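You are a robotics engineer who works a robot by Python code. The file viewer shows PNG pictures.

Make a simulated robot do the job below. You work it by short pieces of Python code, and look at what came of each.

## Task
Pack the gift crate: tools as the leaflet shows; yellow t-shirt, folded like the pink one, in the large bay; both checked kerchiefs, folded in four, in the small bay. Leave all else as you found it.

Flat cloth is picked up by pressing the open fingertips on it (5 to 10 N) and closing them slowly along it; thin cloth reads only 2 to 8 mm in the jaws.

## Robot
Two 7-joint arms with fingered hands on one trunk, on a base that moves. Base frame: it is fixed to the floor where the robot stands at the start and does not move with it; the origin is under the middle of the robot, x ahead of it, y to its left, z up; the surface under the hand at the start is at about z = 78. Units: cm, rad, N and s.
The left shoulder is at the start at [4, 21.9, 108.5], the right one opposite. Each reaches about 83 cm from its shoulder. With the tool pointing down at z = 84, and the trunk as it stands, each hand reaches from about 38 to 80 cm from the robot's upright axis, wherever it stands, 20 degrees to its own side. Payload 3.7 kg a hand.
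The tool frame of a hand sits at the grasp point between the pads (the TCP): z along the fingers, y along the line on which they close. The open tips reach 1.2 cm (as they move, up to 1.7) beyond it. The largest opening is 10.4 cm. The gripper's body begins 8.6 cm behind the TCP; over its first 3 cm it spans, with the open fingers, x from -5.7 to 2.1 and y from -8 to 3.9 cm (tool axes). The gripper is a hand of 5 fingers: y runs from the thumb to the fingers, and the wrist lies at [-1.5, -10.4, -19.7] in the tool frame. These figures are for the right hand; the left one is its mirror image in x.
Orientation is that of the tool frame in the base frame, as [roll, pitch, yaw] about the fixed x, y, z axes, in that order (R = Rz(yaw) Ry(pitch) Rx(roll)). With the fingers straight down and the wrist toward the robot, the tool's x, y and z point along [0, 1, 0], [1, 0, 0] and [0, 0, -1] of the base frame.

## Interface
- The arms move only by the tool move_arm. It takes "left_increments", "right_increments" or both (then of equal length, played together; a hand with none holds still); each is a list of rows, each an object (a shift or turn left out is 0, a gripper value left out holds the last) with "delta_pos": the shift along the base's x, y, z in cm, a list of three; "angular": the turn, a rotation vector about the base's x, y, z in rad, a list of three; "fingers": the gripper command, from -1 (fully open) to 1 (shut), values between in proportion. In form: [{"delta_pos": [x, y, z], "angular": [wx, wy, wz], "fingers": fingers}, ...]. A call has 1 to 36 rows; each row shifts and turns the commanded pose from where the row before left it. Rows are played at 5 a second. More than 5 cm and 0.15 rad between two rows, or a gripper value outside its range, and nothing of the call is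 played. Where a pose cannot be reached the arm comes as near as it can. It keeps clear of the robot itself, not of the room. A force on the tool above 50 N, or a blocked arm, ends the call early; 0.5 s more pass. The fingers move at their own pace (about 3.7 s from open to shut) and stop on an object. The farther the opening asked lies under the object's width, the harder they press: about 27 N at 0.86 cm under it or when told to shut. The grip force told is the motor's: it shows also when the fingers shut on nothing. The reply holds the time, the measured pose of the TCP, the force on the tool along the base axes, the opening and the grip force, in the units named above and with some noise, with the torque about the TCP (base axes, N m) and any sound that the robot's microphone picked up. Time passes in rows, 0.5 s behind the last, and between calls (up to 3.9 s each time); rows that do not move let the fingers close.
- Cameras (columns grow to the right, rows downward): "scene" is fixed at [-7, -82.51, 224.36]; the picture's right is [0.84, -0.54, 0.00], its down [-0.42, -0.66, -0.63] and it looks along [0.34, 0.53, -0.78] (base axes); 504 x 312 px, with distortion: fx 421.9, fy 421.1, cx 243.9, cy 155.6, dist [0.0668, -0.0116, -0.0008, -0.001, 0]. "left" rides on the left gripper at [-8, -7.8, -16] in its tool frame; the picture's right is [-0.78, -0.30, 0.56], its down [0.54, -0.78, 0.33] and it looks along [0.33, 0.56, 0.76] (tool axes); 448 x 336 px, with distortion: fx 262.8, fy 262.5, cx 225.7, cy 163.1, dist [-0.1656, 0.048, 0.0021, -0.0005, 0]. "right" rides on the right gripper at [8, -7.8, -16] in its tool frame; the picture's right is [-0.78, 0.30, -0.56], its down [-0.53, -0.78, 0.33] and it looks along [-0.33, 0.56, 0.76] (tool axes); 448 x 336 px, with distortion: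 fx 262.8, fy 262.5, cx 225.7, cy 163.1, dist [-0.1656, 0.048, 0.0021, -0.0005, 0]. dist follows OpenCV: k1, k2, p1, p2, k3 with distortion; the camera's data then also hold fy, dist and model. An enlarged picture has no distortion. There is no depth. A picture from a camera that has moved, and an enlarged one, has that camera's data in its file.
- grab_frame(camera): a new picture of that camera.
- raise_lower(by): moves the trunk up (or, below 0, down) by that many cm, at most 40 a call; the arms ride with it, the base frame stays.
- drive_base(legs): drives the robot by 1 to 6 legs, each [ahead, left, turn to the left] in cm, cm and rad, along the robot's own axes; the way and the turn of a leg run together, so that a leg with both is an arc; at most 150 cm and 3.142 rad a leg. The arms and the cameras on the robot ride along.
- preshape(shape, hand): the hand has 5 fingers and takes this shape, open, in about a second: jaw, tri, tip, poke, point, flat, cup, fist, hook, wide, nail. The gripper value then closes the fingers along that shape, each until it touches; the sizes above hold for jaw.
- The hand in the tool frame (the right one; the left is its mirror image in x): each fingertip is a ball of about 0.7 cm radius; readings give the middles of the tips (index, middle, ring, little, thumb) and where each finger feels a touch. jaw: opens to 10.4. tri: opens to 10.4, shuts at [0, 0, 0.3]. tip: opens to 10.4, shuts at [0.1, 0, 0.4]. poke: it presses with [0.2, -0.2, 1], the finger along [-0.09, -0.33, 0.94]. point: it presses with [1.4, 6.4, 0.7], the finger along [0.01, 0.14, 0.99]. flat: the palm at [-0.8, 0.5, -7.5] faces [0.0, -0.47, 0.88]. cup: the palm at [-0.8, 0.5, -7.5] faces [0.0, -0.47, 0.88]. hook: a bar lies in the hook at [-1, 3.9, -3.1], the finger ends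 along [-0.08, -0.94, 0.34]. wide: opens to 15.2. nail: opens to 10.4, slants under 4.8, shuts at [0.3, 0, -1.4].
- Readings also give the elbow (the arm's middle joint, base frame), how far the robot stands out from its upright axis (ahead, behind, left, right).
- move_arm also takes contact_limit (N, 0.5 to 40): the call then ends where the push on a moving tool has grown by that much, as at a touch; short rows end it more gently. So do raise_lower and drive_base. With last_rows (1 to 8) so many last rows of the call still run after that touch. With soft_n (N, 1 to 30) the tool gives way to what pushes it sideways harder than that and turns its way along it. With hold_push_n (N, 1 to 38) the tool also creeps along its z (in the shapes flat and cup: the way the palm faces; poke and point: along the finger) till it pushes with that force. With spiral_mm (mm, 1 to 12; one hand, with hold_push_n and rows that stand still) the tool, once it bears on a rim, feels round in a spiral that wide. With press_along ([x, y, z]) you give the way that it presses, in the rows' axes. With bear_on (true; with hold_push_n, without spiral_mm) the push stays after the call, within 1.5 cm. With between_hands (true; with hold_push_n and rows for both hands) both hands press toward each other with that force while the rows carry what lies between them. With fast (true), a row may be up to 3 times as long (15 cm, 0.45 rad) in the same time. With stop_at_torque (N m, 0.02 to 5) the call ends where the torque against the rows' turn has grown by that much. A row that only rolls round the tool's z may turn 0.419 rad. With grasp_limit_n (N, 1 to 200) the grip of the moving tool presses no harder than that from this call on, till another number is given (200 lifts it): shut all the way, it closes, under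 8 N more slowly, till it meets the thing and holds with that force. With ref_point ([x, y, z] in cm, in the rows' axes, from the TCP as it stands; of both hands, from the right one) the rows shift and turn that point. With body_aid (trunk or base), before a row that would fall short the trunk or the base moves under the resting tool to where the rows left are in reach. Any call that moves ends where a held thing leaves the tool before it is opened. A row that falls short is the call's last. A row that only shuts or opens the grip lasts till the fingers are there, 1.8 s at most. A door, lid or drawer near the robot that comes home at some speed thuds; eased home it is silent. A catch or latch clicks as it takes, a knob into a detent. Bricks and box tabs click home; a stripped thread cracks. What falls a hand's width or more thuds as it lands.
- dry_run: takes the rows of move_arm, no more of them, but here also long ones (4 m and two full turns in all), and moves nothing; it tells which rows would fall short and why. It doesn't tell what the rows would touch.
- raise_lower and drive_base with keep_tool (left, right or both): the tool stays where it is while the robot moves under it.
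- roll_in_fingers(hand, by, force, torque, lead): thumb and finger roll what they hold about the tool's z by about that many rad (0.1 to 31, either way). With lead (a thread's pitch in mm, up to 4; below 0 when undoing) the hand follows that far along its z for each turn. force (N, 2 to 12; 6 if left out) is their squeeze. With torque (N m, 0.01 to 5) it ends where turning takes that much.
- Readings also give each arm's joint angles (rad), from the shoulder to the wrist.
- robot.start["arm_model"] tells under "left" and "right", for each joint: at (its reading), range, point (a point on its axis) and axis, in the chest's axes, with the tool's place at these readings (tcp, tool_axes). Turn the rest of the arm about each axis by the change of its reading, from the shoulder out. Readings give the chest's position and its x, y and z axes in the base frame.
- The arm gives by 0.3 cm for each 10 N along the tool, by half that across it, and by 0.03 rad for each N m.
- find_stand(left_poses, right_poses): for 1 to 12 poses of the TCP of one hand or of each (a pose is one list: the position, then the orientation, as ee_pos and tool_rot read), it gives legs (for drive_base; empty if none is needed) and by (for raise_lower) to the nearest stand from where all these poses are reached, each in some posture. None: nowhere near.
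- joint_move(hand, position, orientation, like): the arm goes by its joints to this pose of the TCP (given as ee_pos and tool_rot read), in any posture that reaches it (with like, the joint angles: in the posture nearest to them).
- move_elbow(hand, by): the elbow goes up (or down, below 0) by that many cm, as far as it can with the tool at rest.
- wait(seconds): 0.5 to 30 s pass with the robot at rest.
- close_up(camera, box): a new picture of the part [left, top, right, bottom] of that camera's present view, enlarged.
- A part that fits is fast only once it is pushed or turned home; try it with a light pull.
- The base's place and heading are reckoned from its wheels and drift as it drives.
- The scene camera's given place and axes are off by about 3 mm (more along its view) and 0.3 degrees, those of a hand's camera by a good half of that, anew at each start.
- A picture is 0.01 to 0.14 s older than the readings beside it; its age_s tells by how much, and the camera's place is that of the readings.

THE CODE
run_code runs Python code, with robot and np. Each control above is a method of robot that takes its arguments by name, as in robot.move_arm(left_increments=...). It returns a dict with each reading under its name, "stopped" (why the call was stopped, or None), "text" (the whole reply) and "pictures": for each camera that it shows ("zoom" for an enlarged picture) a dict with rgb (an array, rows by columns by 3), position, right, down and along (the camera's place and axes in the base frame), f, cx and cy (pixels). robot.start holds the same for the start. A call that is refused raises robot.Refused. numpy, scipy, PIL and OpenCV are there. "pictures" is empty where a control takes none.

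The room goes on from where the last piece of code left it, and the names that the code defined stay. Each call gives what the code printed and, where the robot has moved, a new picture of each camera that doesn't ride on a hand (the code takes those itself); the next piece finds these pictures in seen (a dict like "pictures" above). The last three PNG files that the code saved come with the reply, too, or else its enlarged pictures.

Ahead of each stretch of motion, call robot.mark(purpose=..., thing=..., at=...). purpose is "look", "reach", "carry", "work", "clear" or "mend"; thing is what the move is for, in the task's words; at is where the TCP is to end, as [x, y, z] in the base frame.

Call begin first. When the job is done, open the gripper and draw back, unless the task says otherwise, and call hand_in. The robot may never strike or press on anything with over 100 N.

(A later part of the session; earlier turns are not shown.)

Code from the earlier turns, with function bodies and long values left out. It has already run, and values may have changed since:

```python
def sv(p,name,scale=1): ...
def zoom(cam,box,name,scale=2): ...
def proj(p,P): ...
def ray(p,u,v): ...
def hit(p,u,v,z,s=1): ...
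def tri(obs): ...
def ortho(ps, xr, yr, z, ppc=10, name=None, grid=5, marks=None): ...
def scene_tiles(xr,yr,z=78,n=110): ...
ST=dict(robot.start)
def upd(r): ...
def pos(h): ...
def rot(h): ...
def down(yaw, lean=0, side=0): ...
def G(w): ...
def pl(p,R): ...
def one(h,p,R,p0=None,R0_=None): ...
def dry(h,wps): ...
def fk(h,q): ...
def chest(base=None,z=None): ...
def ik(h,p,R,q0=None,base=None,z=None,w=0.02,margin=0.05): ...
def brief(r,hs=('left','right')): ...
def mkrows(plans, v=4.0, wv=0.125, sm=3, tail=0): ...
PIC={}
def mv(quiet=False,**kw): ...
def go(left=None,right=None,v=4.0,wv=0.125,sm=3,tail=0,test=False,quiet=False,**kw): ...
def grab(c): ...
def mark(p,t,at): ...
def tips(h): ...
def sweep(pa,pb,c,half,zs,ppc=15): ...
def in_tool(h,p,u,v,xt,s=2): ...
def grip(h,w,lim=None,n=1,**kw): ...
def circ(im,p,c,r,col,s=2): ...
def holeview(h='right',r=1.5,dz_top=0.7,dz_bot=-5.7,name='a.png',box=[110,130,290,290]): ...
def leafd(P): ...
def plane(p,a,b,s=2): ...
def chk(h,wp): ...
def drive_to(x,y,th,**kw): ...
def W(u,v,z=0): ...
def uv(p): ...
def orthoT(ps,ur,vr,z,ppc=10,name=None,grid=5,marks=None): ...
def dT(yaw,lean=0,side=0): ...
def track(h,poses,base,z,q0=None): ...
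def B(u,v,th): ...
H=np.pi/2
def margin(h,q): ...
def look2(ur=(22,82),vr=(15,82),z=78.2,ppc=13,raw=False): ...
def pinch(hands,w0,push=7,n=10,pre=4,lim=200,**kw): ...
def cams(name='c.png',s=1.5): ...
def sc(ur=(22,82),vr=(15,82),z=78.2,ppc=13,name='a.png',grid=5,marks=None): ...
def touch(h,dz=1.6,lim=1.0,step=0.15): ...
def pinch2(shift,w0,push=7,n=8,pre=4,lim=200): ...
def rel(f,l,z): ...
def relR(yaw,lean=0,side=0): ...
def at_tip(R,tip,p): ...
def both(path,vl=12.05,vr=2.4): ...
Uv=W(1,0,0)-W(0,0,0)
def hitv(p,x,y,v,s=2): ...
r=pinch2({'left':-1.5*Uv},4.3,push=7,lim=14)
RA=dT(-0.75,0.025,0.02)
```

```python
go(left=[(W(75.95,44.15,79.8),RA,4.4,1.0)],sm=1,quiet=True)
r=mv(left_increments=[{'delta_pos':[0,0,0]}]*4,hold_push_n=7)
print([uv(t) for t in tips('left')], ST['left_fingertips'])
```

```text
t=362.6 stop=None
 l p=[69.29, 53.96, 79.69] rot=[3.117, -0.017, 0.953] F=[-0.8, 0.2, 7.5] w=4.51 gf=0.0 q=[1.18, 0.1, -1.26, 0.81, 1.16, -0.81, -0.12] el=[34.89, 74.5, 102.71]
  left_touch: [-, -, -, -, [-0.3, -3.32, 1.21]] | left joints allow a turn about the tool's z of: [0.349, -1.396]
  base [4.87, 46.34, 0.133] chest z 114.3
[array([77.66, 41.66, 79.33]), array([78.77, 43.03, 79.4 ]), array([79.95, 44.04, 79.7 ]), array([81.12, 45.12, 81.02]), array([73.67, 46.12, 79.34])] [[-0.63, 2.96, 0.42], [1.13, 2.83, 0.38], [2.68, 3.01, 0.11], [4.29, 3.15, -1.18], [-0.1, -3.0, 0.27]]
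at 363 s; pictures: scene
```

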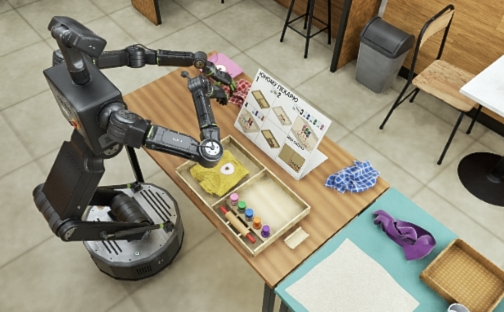

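```python
def cop(h):
    F=np.array(ST[h+'_wrist_force']);M=np.array(ST[h+'_moment'])*100
    c=np.array([-M[1],M[0],0])/F[2]; return rot(h).inv().apply(c).round(1)
print(cop('left'),ST['left_moment'])
ax=rot('left').apply([1,0,0])
r=mv(left_increments=[{'delta_pos':[0,0,0],'angular':[float(x) for x in ax*0.015]}]+[{'delta_pos':[0,0,0]}]*2,hold_push_n=8)
print([uv(t) for t in tips('left')], ST['left_fingertips'],cop('left'),ST['left_moment'])
```

```text
[ 1.2 -3.1 -0.1] [0.21, 0.14, 0.03]
t=363.4 stop=None
 l p=[69.31, 53.98, 79.71] rot=[3.129, -0.017, 0.953] F=[-0.6, -0.3, 9.2] w=4.34 gf=0.0 q=[1.18, 0.09, -1.26, 0.79, 1.17, -0.83, -0.13] el=[35.0, 74.09, 102.9]
  left_touch: [-, -, -, -, [-0.36, -3.41, 1.18]] | left joints allow a turn about the tool's z of: [0.349, -1.396]
  base [4.87, 46.34, 0.133] chest z 114.3
[array([77.68, 41.68, 79.32]), array([78.79, 43.05, 79.38]), array([79.97, 44.06, 79.68]), array([81.15, 45.13, 81.  ]), array([73.69, 46.14, 79.4 ])] [[-0.63, 2.96, 0.42], [1.13, 2.83, 0.38], [2.68, 3.01, 0.11], [4.29, 3.15, -1.18], [-0.1, -3.0, 0.27]] [ 0.8 -3.6 -0. ] [0.25, 0.23, 0.02]
at 363 s; pictures: scene
```

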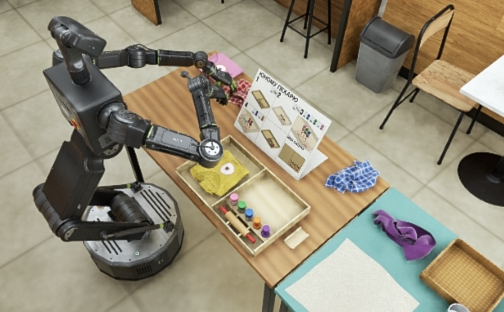

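```python
r=mv(left_increments=[{'delta_pos':[0,0,0],'angular':[float(x) for x in ax*0.02]}]+[{'delta_pos':[0,0,0]}]*2,hold_push_n=8)
print([uv(t) for t in tips('left')], ST['left_fingertips'],cop('left'),ST['left_moment'])
```

```text
t=364.5 stop=None
 l p=[69.38, 53.93, 79.62] rot=[3.139, -0.016, 0.953] F=[-0.5, 0.4, 6.8] w=4.44 gf=0.1 q=[1.19, 0.08, -1.26, 0.77, 1.18, -0.83, -0.14] el=[35.11, 73.82, 103.0]
  left joints allow a turn about the tool's z of: [0.175, -1.396]
  base [4.87, 46.34, 0.133] chest z 114.3
[array([77.74, 41.62, 79.2 ]), array([78.85, 42.99, 79.27]), array([80.04, 44.  , 79.56]), array([81.22, 45.07, 80.88]), array([73.75, 46.08, 79.34])] [[-0.63, 2.96, 0.42], [1.13, 2.83, 0.38], [2.68, 3.01, 0.11], [4.29, 3.15, -1.18], [-0.1, -3.0, 0.27]] [0.7 2.5 0. ] [-0.06, -0.17, 0.04]
at 365 s; pictures: scene
```

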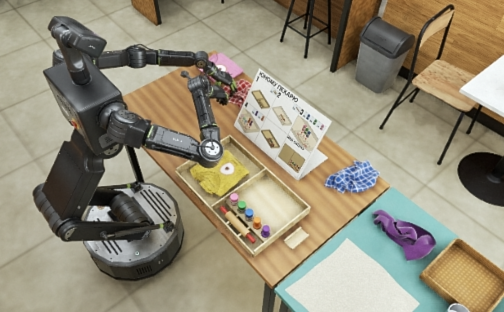

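```python
r=mv(left_increments=[{'delta_pos':[0,0,0],'angular':[float(x) for x in -ax*0.009]}]+[{'delta_pos':[0,0,0]}]*2,hold_push_n=9)
print(cop('left'),ST['left_moment'])
if abs(cop('left')[1])<2.6:
    r=pinch2({'left':np.zeros(3)},4.4,push=9,lim=14,pre=0)
Za=zoom('left',[150,120,330,300],'za.png'); Zb=zoom('right',[100,25,200,115],'zb.png')
```

```text
t=365.3 stop=None
 l p=[69.37, 53.92, 79.7] rot=[3.133, -0.017, 0.953] F=[-0.7, 0.0, 9.8] w=4.2 gf=0.1 q=[1.18, 0.09, -1.26, 0.78, 1.17, -0.83, -0.13] el=[35.08, 73.92, 102.99]
  left joints allow a turn about the tool's z of: [0.349, -1.396]
  base [4.87, 46.34, 0.133] chest z 114.3
[ 0.8 -0.2  0. ] [0.07, -0.03, 0.04]
t=366.6 stop=stopped in row 2 (left hand): the held thing left the tool; the commanded pose is now the measured one
 l p=[69.5, 53.86, 79.71] rot=[3.131, -0.016, 0.953] F=[-1.3, 0.3, 5.0] w=3.01 gf=0.1 q=[1.18, 0.08, -1.25, 0.77, 1.18, -0.83, -0.14] el=[35.11, 73.79, 102.99]
  left joints allow a turn about the tool's z of: [0.349, -1.396] | stopped in row 2 (left hand): the held thing left the tool; the commanded pose is now the measured one
  base [4.87, 46.34, 0.133] chest z 114.3
left [76.12 44.02 79.71] tips z [79.29 79.29 79.63 80.94 79.39]
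at 367 s; pictures: scene, za.png, zb.png
```

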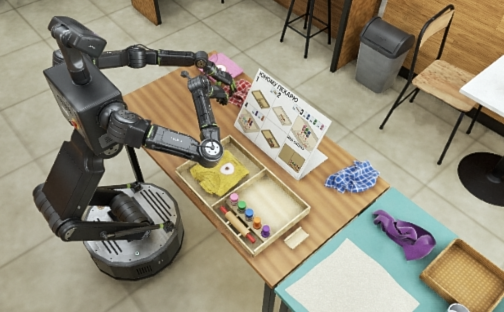

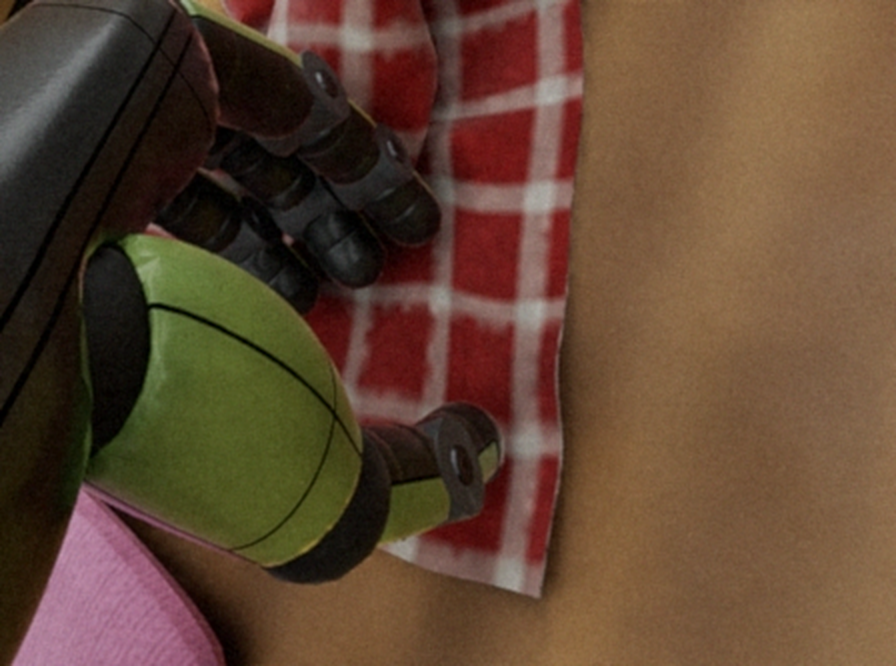

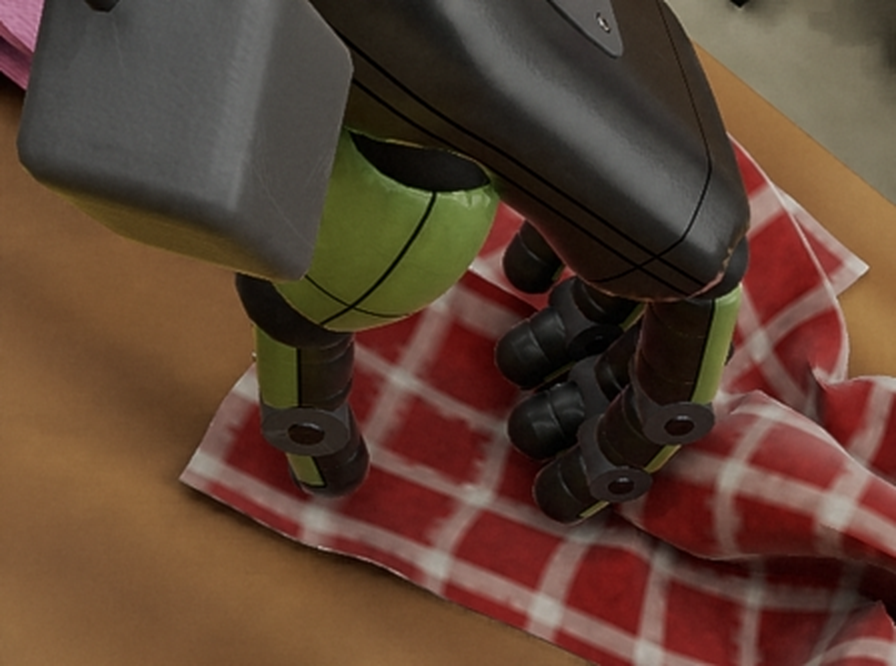

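```python
print(r['text'][:700]); print(cop('left'))
Za=zoom('left',[225,200,275,275],'za.png'); Zb=zoom('right',[122,68,172,100],'zb.png')
```

```text
t: 366.6
left_ee_pos: [69.5, 53.86, 79.71]
left_tool_rot: [3.131, -0.016, 0.953]
left_wrist_force: [-1.3, 0.3, 5.0]
left_mean force: [0.66, -0.87, 5.55]
left_moment: [-0.02, -0.11, 0.0]
left_grip_width: 3.01
left_gripper_force: 0.1
left_shape: jaw
left_fingertips: [[-0.62, 2.52, 0.44], [1.08, 2.43, 0.46], [2.87, 2.37, 0.15], [4.25, 2.63, -1.13], [-0.03, -2.35, 0.29]]
left_joint angles: [1.185, 0.082, -1.253, 0.771, 1.175, -0.827, -0.141]
left_elbow: [35.11, 73.79, 102.99]
right_ee_pos: [54.51, 38.13, 93.93]
right_tool_rot: [3.137, -0.102, 1.809]
right_wrist_force: [-0.3, 0.4, 0.3]
right_mean force: [-0.06, 0.32, 0.34]
right_moment: [-0.08, -0.05, -0.04]
right_grip_width: 4.87
right_gripper_f
[0.9 2.  0. ]
at 367 s; pictures: za.png, zb.png
```

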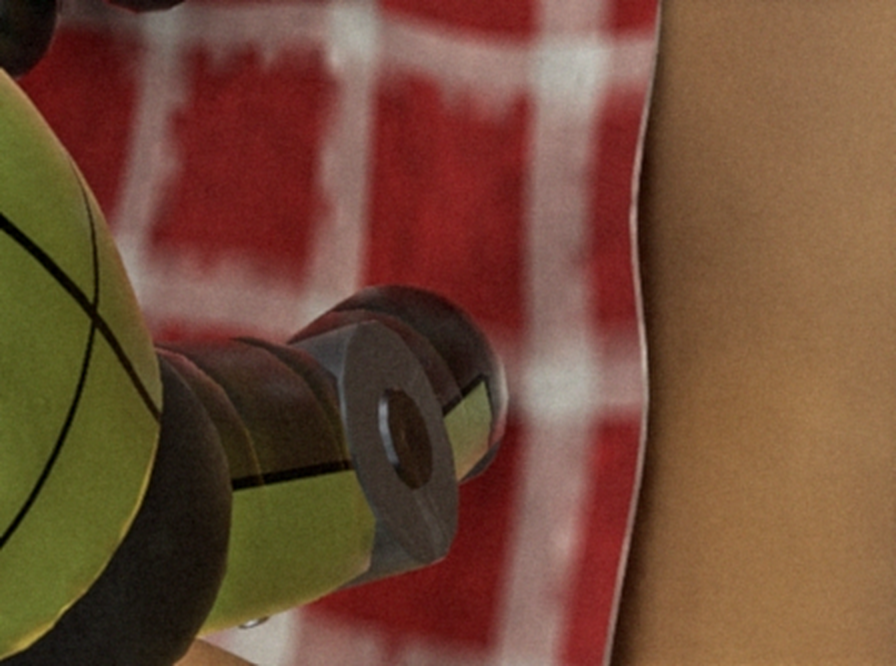

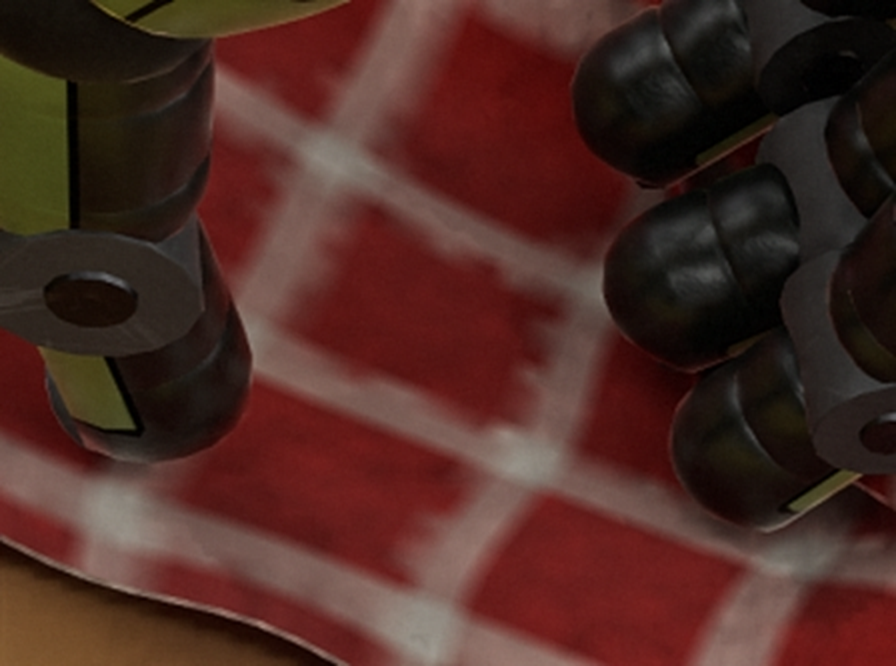

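```python
def lean_of(h):
    y=rot(h).apply([0,1,0]); return float(np.arcsin(y[2]))
def pstep(h,w,dl,push=9,lim=9,n=2):
    ax=rot(h).apply([1,0,0])
    r=mv(quiet=True,**{h+'_increments':[{'delta_pos':[0,0,0],'angular':[float(x) for x in -ax*dl],'fingers':G(w)}]+[{'delta_pos':[0,0,0]}]*(n-1)},hold_push_n=push,grasp_limit_n=lim)
    print('w %.2f->%.2f lean %.3f cop %s F %s z %.2f gf %.1f'%(w,ST[h+'_grip_width'],lean_of(h),cop(h),ST[h+'_wrist_force'],pos(h)[2],ST[h+'_gripper_force']),r.get('stopped'),'touch' in r['text'])
    return r
pstep('left',4.6,0,push=6,n=4)
pstep('left',4.6,0.008,n=3)
pstep('left',4.0,0.008,n=3)
Za=zoom('left',[150,120,330,300],'za.png')
```

```text
w 4.60->3.81 lean 0.016 cop [-0.3  2.7  0. ] F [0.9, -1.1, 6.4] z 79.60 gf 0.0 None False
w 4.60->4.72 lean 0.014 cop [ 0.5 -1.8 -0. ] F [1.4, -1.1, 9.2] z 79.66 gf 0.0 None False
w 4.00->3.39 lean 0.032 cop [0.4 1.1 0. ] F [1.4, -1.1, 6.7] z 79.54 gf 2.3 None True
at 371 s; pictures: scene, za.png
```

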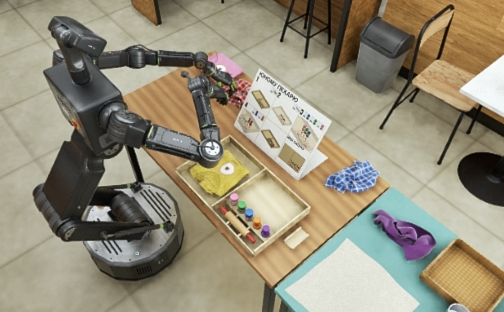

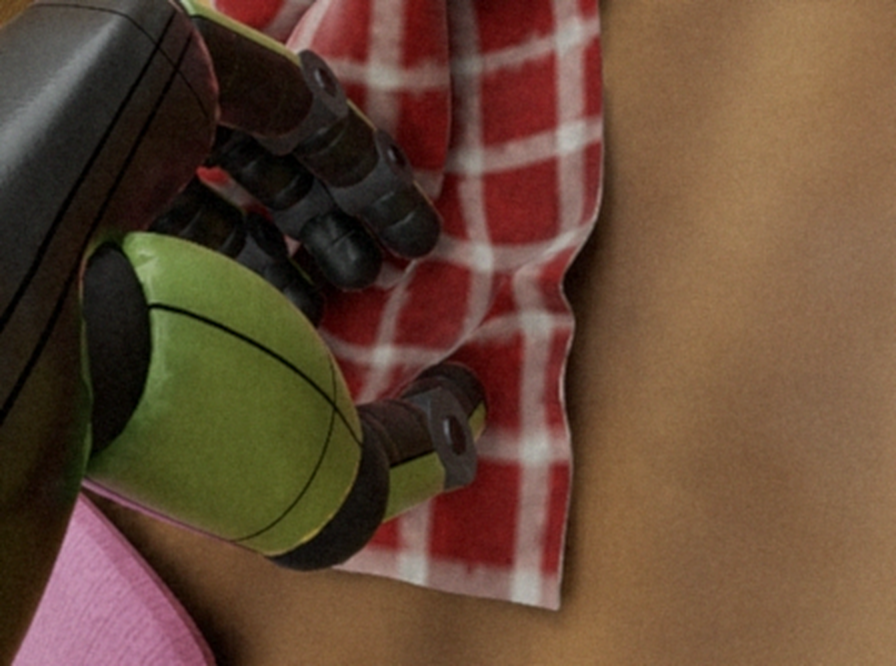

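```python
pstep('left',3.0,0.01,n=2)
for w in(2.2,1.4):
    c=cop('left')[1]; pstep('left',w,0.008+0.005*np.clip(c,-2,2),n=2)
pstep('left',-1 if False else 0,0.005,n=5)
print(ST['left_fingertips'])
Za=zoom('left',[150,120,330,300],'za.png'); Zb=zoom('right',[100,25,200,115],'zb.png')
```

```text
w 3.00->2.55 lean 0.035 cop [-0.2 -0.5 -0. ] F [-1.5, 0.7, 10.8] z 79.56 gf 2.3 None True
w 2.20->1.96 lean 0.036 cop [-0.2 -0.7 -0. ] F [-2.0, 1.2, 9.1] z 79.59 gf 2.0 None True
w 1.40->1.68 lean 0.046 cop [0.9 1.3 0.1] F [0.7, 0.1, 4.9] z 79.38 gf 9.0 None False
w 0.00->1.05 lean 0.058 cop [0.2 1.1 0.1] F [0.8, 0.3, 10.3] z 79.48 gf 9.0 None True
[[-0.6, 0.83, 0.19], [1.07, 0.99, 0.32], [2.7, 0.72, 0.02], [4.39, 0.93, -1.13], [-0.09, -0.46, -0.04]]
at 375 s; pictures: scene, za.png, zb.png
```

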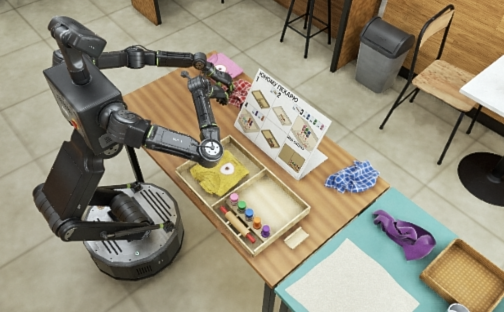

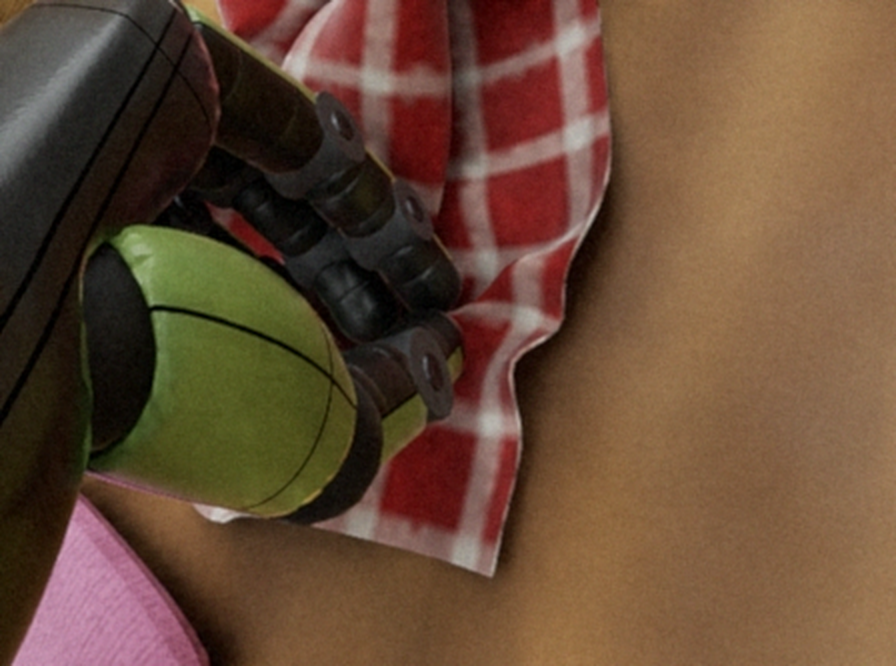

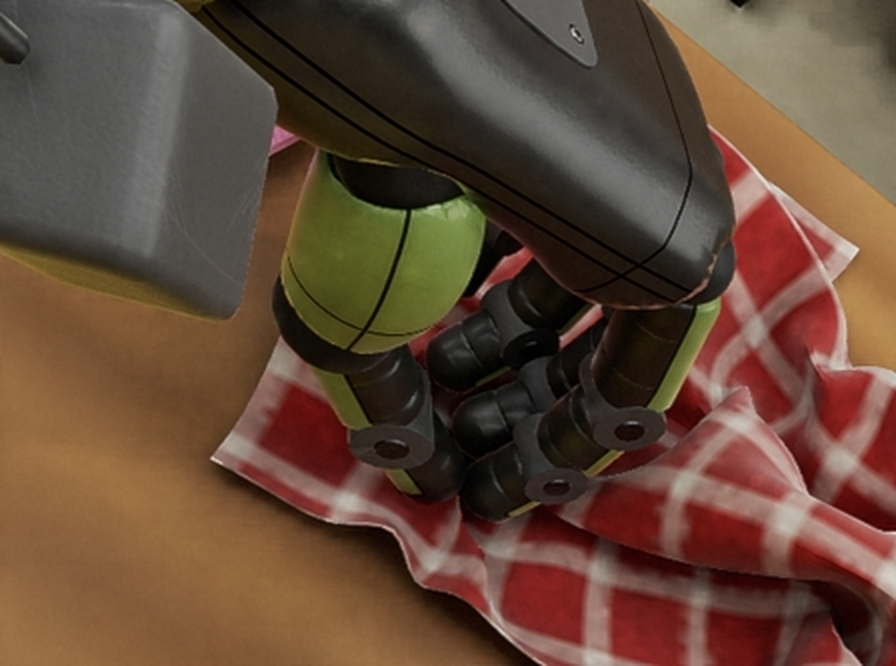

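```python
print(r['text'][:0]); print(ST.get('left_touch'))
go(left=[(pos('left')+[0,0,3.0]-1.0*Uv,None,None,1.0)],sm=2)
Za=zoom('left',[150,100,370,320],'za.png'); Zb=zoom('right',[100,25,200,115],'zb.png')
```

```text
[[-0.97, 0.8, 1.04], None, None, None, [-0.4, -0.74, 1.01]]
t=376.8 stop=None
 l p=[68.43, 53.81, 81.87] rot=[3.095, -0.017, 0.948] F=[-0.4, 0.1, -0.1] w=0.63 gf=8.5 q=[1.18, 0.17, -1.25, 0.96, 1.11, -0.85, -0.03] el=[34.5, 76.49, 102.91]
  left joints allow a turn about the tool's z of: [0.524, -1.571]
  base [4.87, 46.34, 0.133] chest z 114.3
at 377 s; pictures: scene, za.png, zb.png
```

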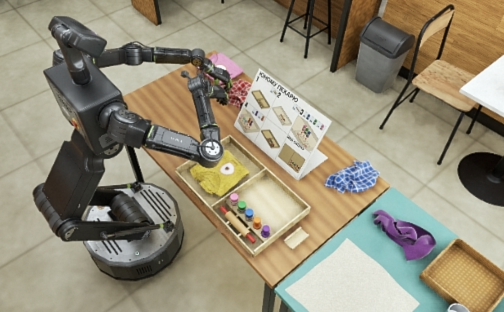

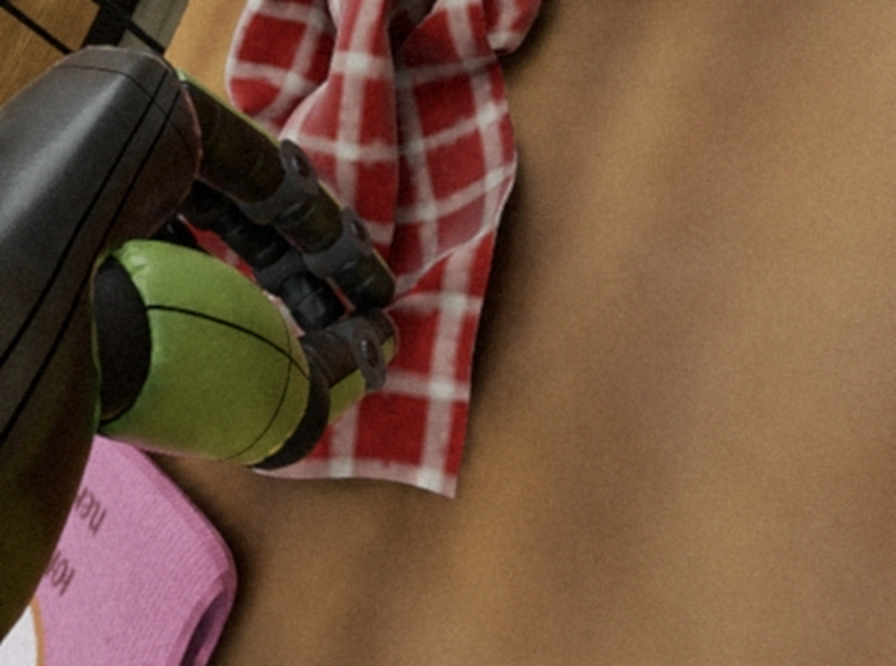

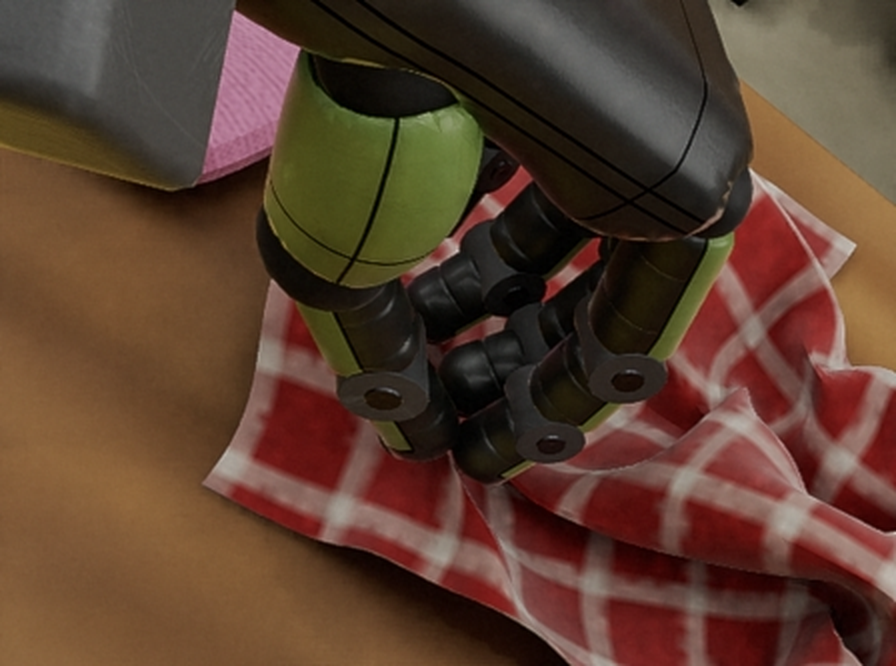

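```python
mark('work','red checked kerchief',W(57,60,94))
go(left=[(W(68,47,86),None,None,2.2),(W(61,54,91),None,None,2.5),(W(57,60,94),None,None,2.5)])
cams()
T=sc((40,95),(25,78),78.3,16)
```

```text
t=380.6 stop=None
 l p=[48.39, 67.11, 93.97] rot=[3.094, -0.017, 0.95] F=[-0.4, -0.1, 0.2] w=0.63 gf=9.0 q=[1.16, 0.96, -1.11, 2.08, 1.2, -1.13, 0.32] el=[20.7, 96.32, 107.3]
  left joints allow a turn about the tool's z of: [3.316, -2.443]
  base [4.87, 46.34, 0.133] chest z 114.3
at 381 s; pictures: scene, c.png, a.png
```

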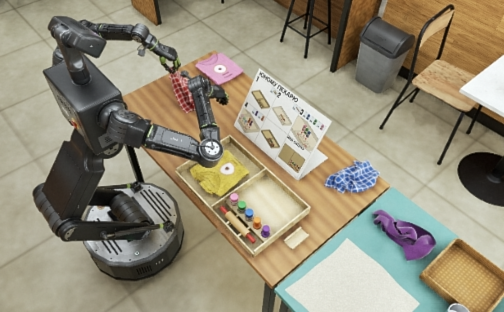

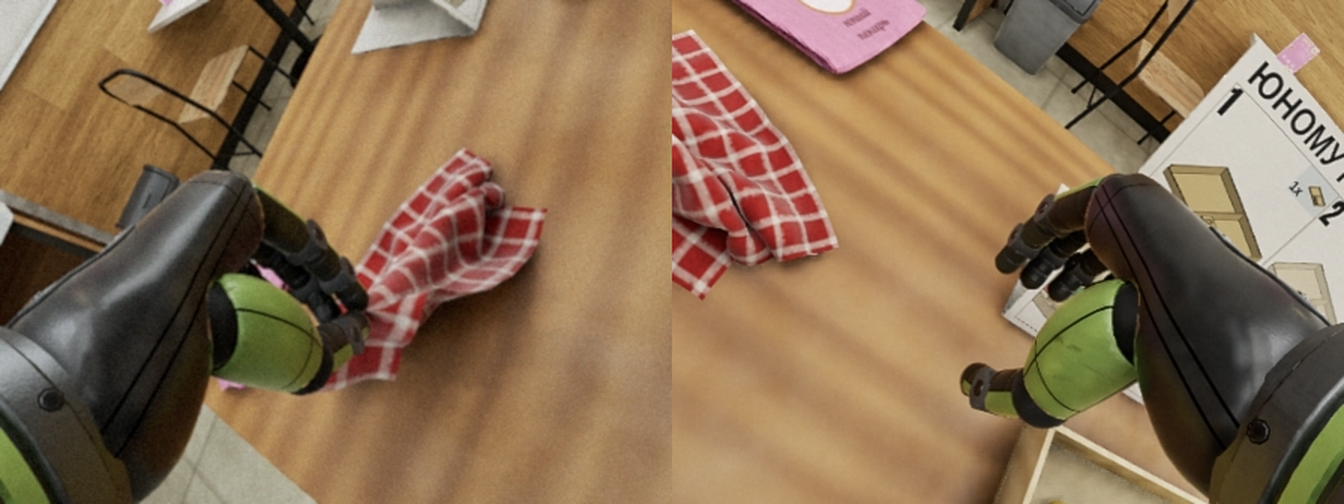

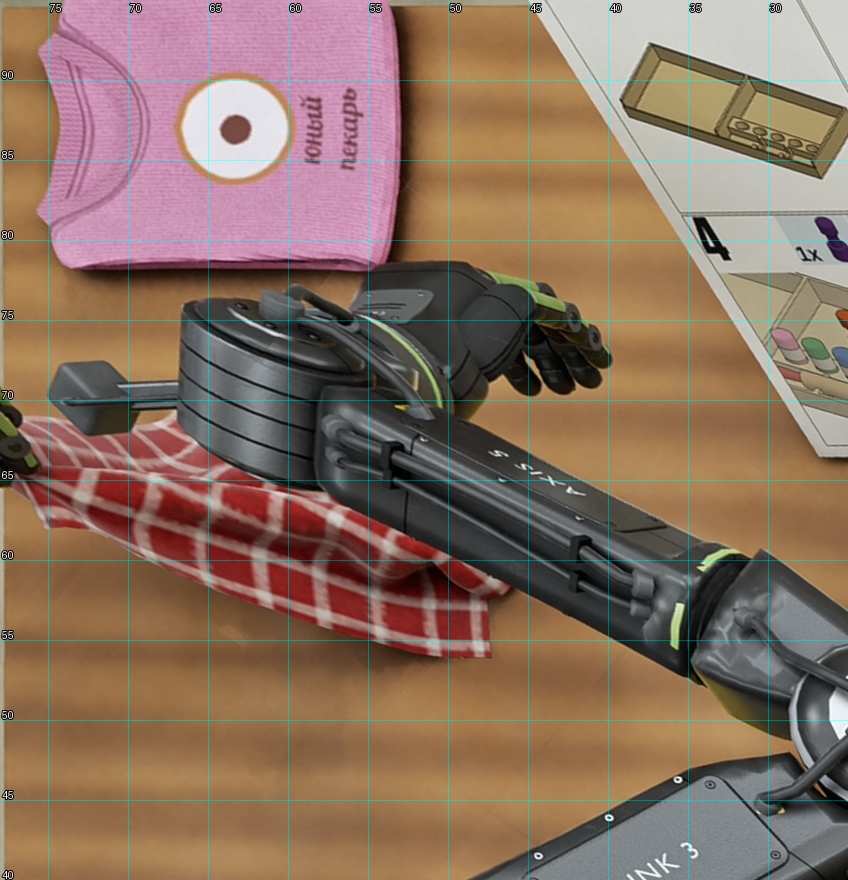

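```python
Za=zoom('left',[215,85,385,265],'za.png'); Zb=zoom('right',[0,10,130,210],'zb.png')
orthoT([Za],(46,72),(36,62),78.4,32,'a.png',2)
```

```text
at 381 s; pictures: za.png, zb.png, a.png
```

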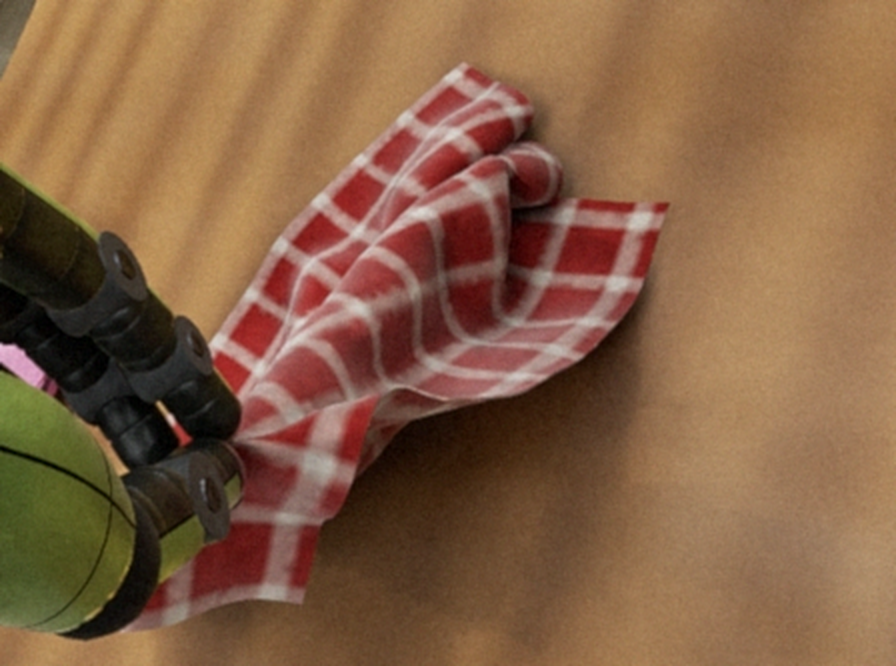

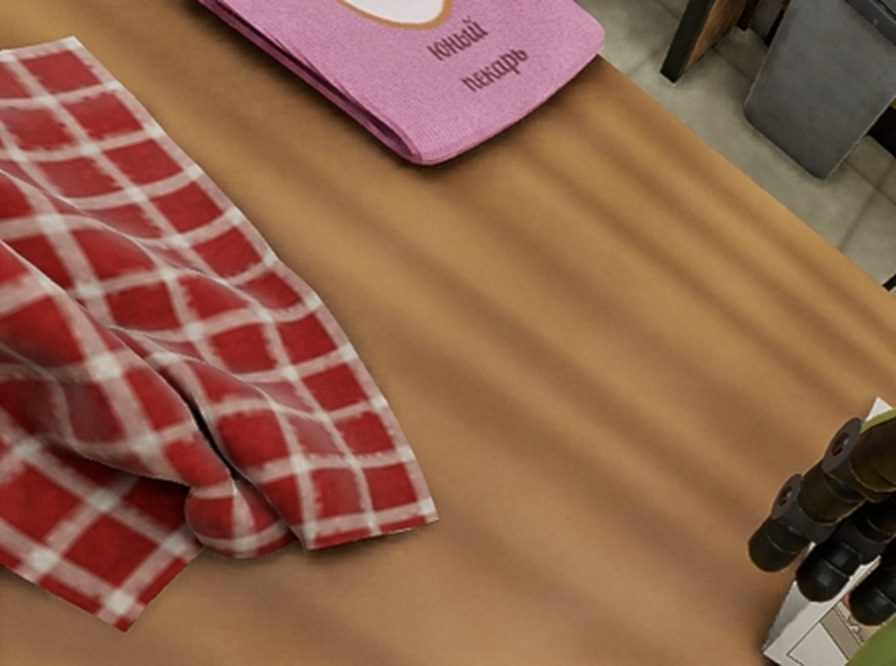

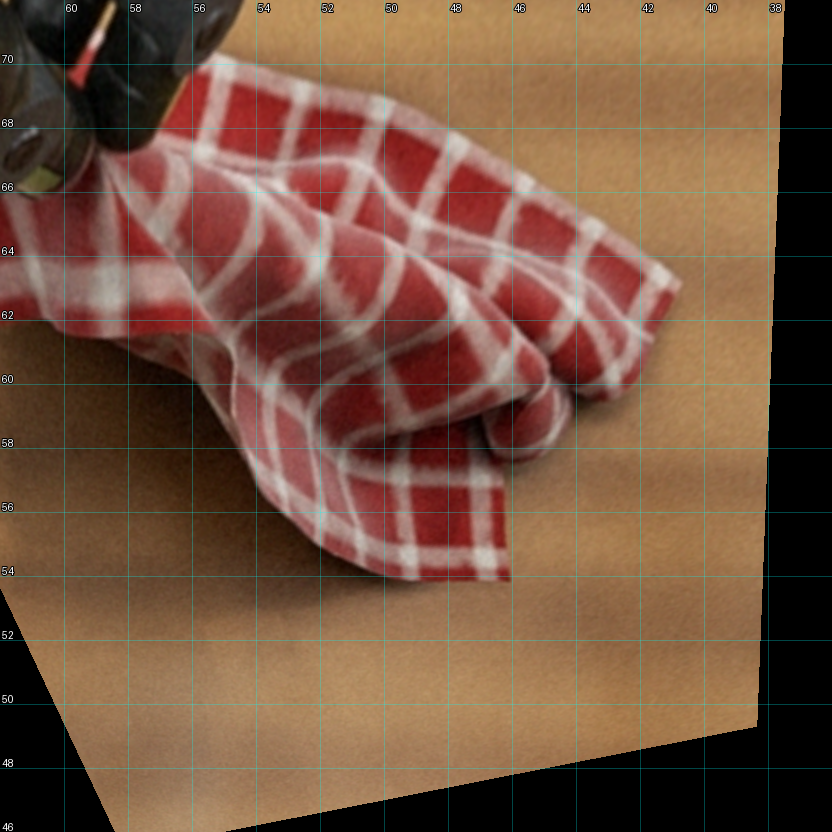

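```python
mark('reach','red checked kerchief',W(55.5,50.5,80))
wpL=[(W(54,63,89),None,None,2),(W(51.5,64.5,83.5),None,None,2)]
wpR=[(W(56,42,91),dT(0.65),6.0),(W(55,49,86.5),dT(1.15),6.0)]
go(left=wpL,right=wpR,test=True)
go(left=wpL,right=wpR)
cams()
orthoT([PIC['right']],(44,70),(40,68),78.4,30,'a.png',2)
```

```text
11 rows: every row is in reach
left fingertips at the last pose, as now bent (base frame): [[42.7, 69.9, 83.3], [43.7, 71.2, 83.3], [44.3, 72.8, 83.6], [45.3, 74.0, 84.8], [41.9, 71.1, 83.4]]
right fingertips at the last pose, as now bent (base frame): [[48.2, 59.2, 86.1], [49.8, 58.7, 86.1], [51.5, 58.2, 86.5], [53.0, 58.1, 87.7], [46.9, 52.8, 86.2]]
t=384.2 stop=None
 l p=[42.34, 70.85, 83.5] rot=[3.093, -0.015, 0.95] F=[-0.6, 0.1, 0.3] w=0.63 gf=8.9 q=[0.88, 1.18, -1.21, 2.19, 0.98, -0.82, 0.32] el=[13.0, 98.89, 106.1]
 r p=[47.87, 55.92, 86.5] rot=[3.138, -0.004, 2.854] F=[0.1, 0.3, 0.3] w=5.84 gf=0.1 q=[1.1, 0.46, -1.25, 1.83, 1.1, -1.11, 0.13] el=[39.5, 17.12, 101.61]
  left joints allow a turn about the tool's z of: [3.491, -1.396] | right joints allow a turn about the tool's z of: [2.793, -2.967]
  base [4.87, 46.34, 0.133] chest z 114.3
at 384 s; pictures: scene, c.png, a.png
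```

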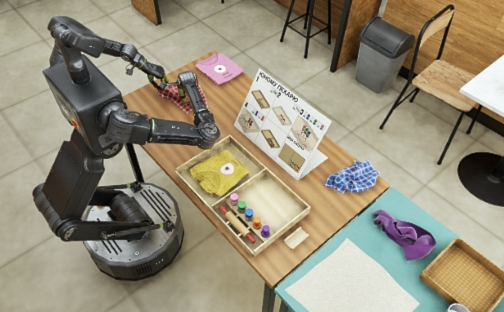

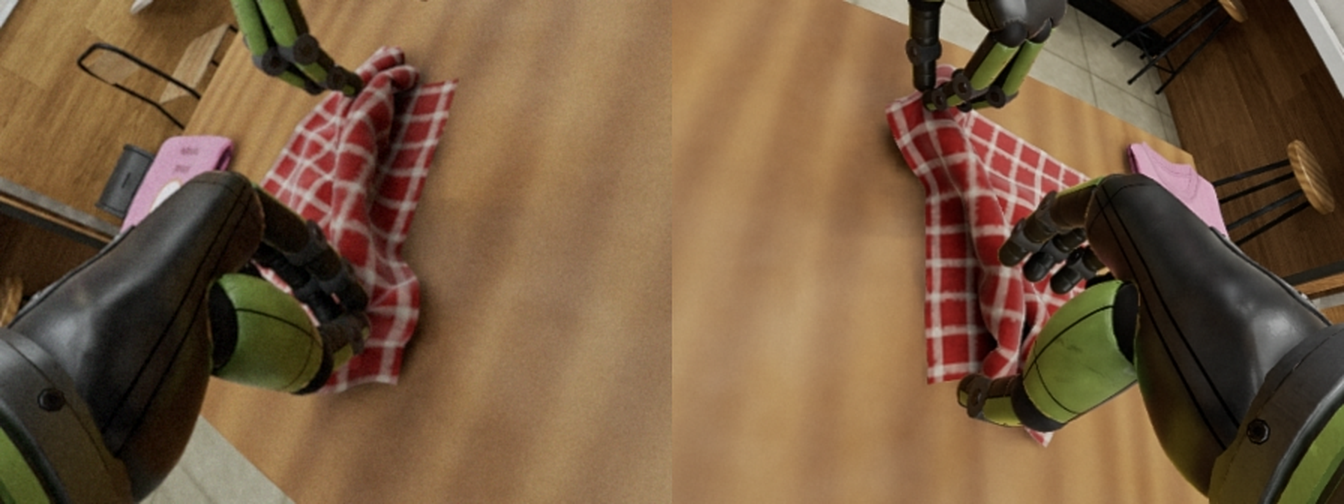

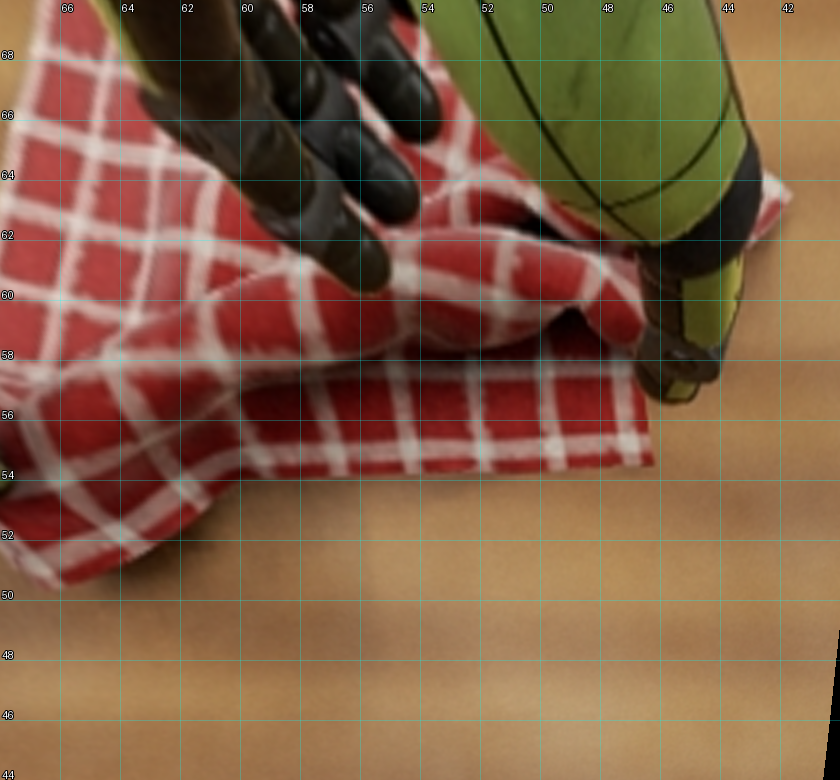

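```python
RB=dT(H-0.03,0.012,-0.04)
go(right=[(W(54.3,50.8,82.5),RB,5.8,2.5),(W(54.7,51.0,80.6),RB,5.8,1.5),(W(55.7,51.0,79.8),RB,5.8,1.0)],sm=2,quiet=True)
M0=np.array(ST['right_moment']);F0=np.array(ST['right_wrist_force']); print('free',M0,F0)
r=mv(right_increments=[{'delta_pos':[0,0,0]}]*4,hold_push_n=10)
print(lean_of('right'),cop('right'),ST['right_moment'],[uv(t) for t in tips('right')])
Za=zoom('right',[150,120,330,300],'za.png')
```

```text
free [-0.07  0.    0.06] [-0.2  0.5  1.7]
t=387.2 stop=None
 r p=[48.31, 58.13, 79.77] rot=[3.13, 0.045, -3.037] F=[-1.2, -0.7, 10.0] w=5.77 gf=0.0 q=[1.04, 0.35, -1.31, 1.54, 1.34, -1.0, -0.51] el=[39.2, 20.2, 99.29]
  right joints allow a turn about the tool's z of: [2.094, -2.443]
  base [4.87, 46.34, 0.133] chest z 114.3
0.01158091748366998 [-0.3 -0.5  0. ] [-0.05, -0.04, 0.05] [array([55.33, 54.72, 79.38]), array([56.9 , 54.59, 79.44]), array([58.6 , 54.73, 79.92]), array([60.14, 54.85, 81.25]), array([55.59, 47.33, 79.38])]
at 387 s; pictures: scene, za.png
```

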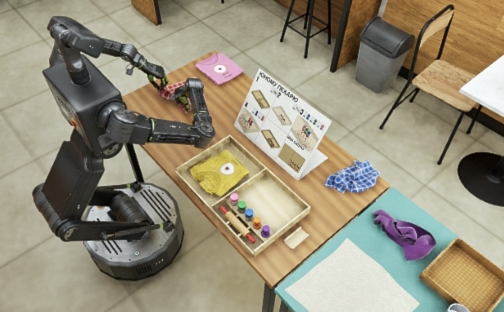

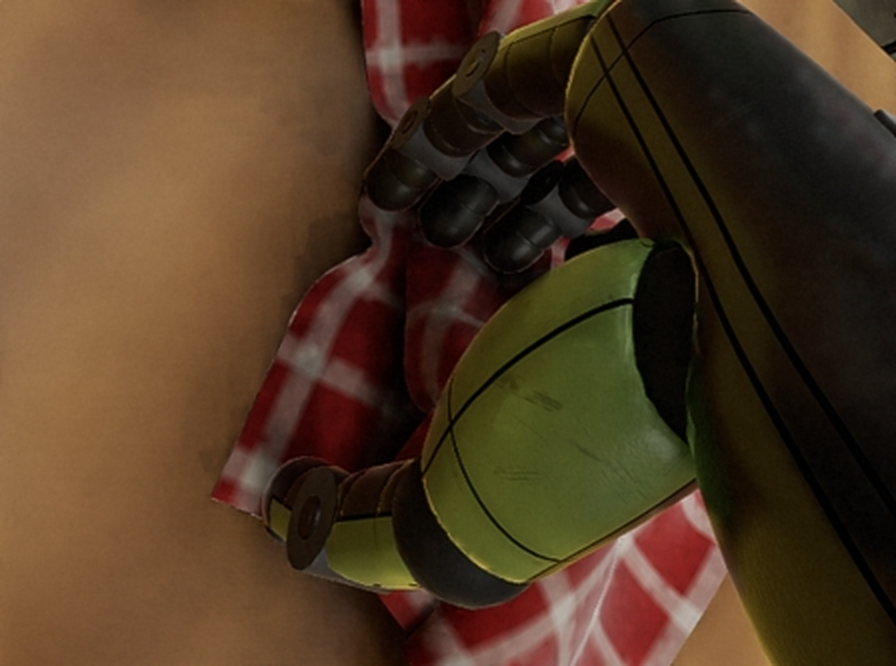

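```python
RB=dT(H-0.03,0.016,-0.03)
go(right=[(W(55.3,51.0,80.8),RB,5.8,1.0),(W(53.6,51.0,81.0),RB,5.8,1.2),(W(53.6,51.0,80.2),RB,5.8,0.8),(W(56.2,51.0,80.15),RB,5.8,1.0)],sm=1,tail=1)
Za=zoom('right',[130,100,330,300],'za.png'); Zb=zoom('left',[220,20,340,140],'zb.png')
```

```text
t=389.2 stop=None
 r p=[48.91, 58.02, 79.77] rot=[3.126, 0.03, -3.036] F=[-0.4, 0.1, 2.4] w=5.77 gf=0.0 q=[1.04, 0.35, -1.3, 1.51, 1.36, -1.01, -0.55] el=[39.19, 20.42, 99.3]
  right joints allow a turn about the tool's z of: [2.094, -2.269]
  base [4.87, 46.34, 0.133] chest z 114.3
at 390 s; pictures: scene, za.png, zb.png
```

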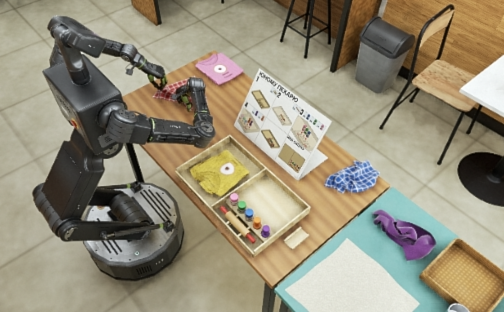

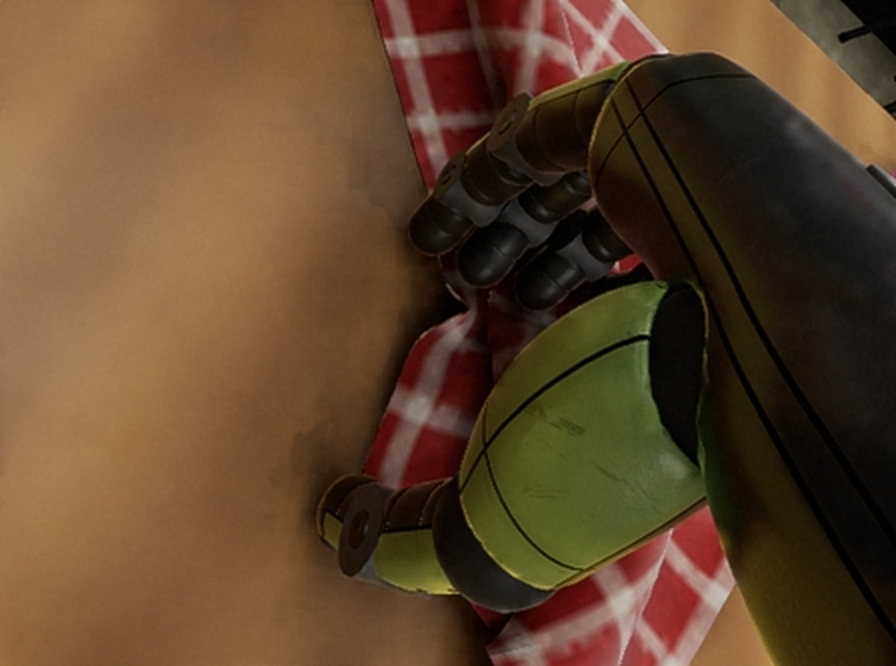

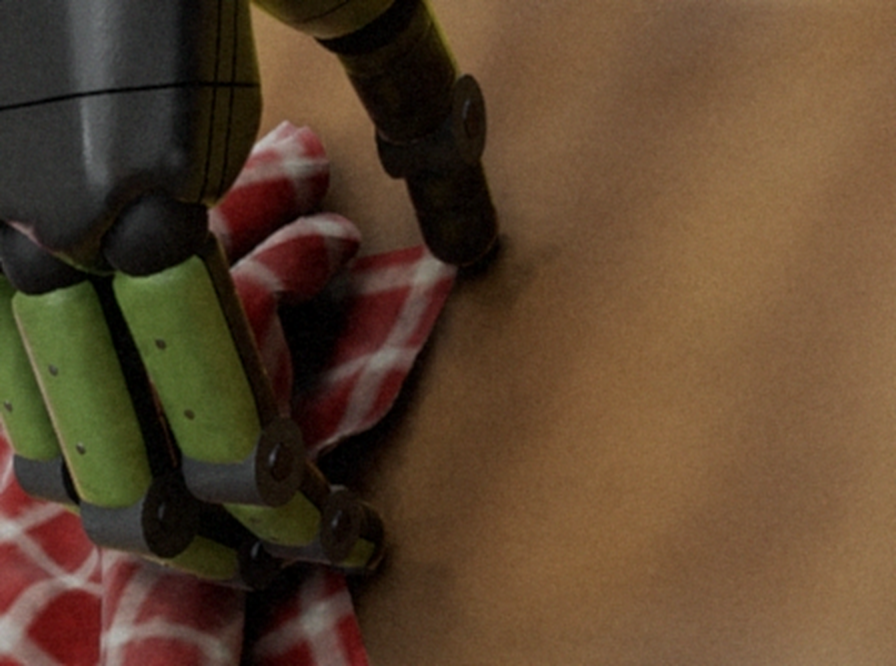

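```python
mark('mend','red checked kerchief',W(57,51,80))
go(right=[(W(55.5,50.5,83.6),RB,None,2.0)],sm=1,quiet=True)
r=upd(robot.preshape(shape='tip',hand='right')); print(ST['right_fingertips'],ST['right_grip_width'])
r=mv(right_increments=[{'fingers':G(5.6)}])
print(ST['right_fingertips'],ST['right_grip_width'])
Za=zoom('right',[130,100,330,300],'za.png'); grab('right'); orthoT([PIC['right']],(48,68),(40,64),78.4,36,'a.png',2)
```

```text
[[-0.01, 5.76, 0.14], [-0.86, -0.37, -4.18], [-2.51, -0.81, -5.03], [-3.65, -0.94, -5.67], [0.02, -5.91, 0.21]] 10.01
t=393.1 stop=None
 r p=[48.62, 57.8, 81.15] rot=[3.129, 0.029, -3.037] F=[0.1, 0.5, -0.1] w=5.63 gf=0.1 q=[1.05, 0.36, -1.29, 1.56, 1.36, -1.04, -0.51] el=[39.41, 20.0, 99.81]
  right joints allow a turn about the tool's z of: [2.094, -2.443]
  base [4.87, 46.34, 0.133] chest z 114.3
[[-0.02, 3.49, 0.4], [-0.97, -0.37, -4.65], [-2.6, -0.68, -5.57], [-3.61, -0.83, -6.23], [-0.07, -3.62, 0.3]] 5.63
at 393 s; pictures: scene, za.png, a.png
```

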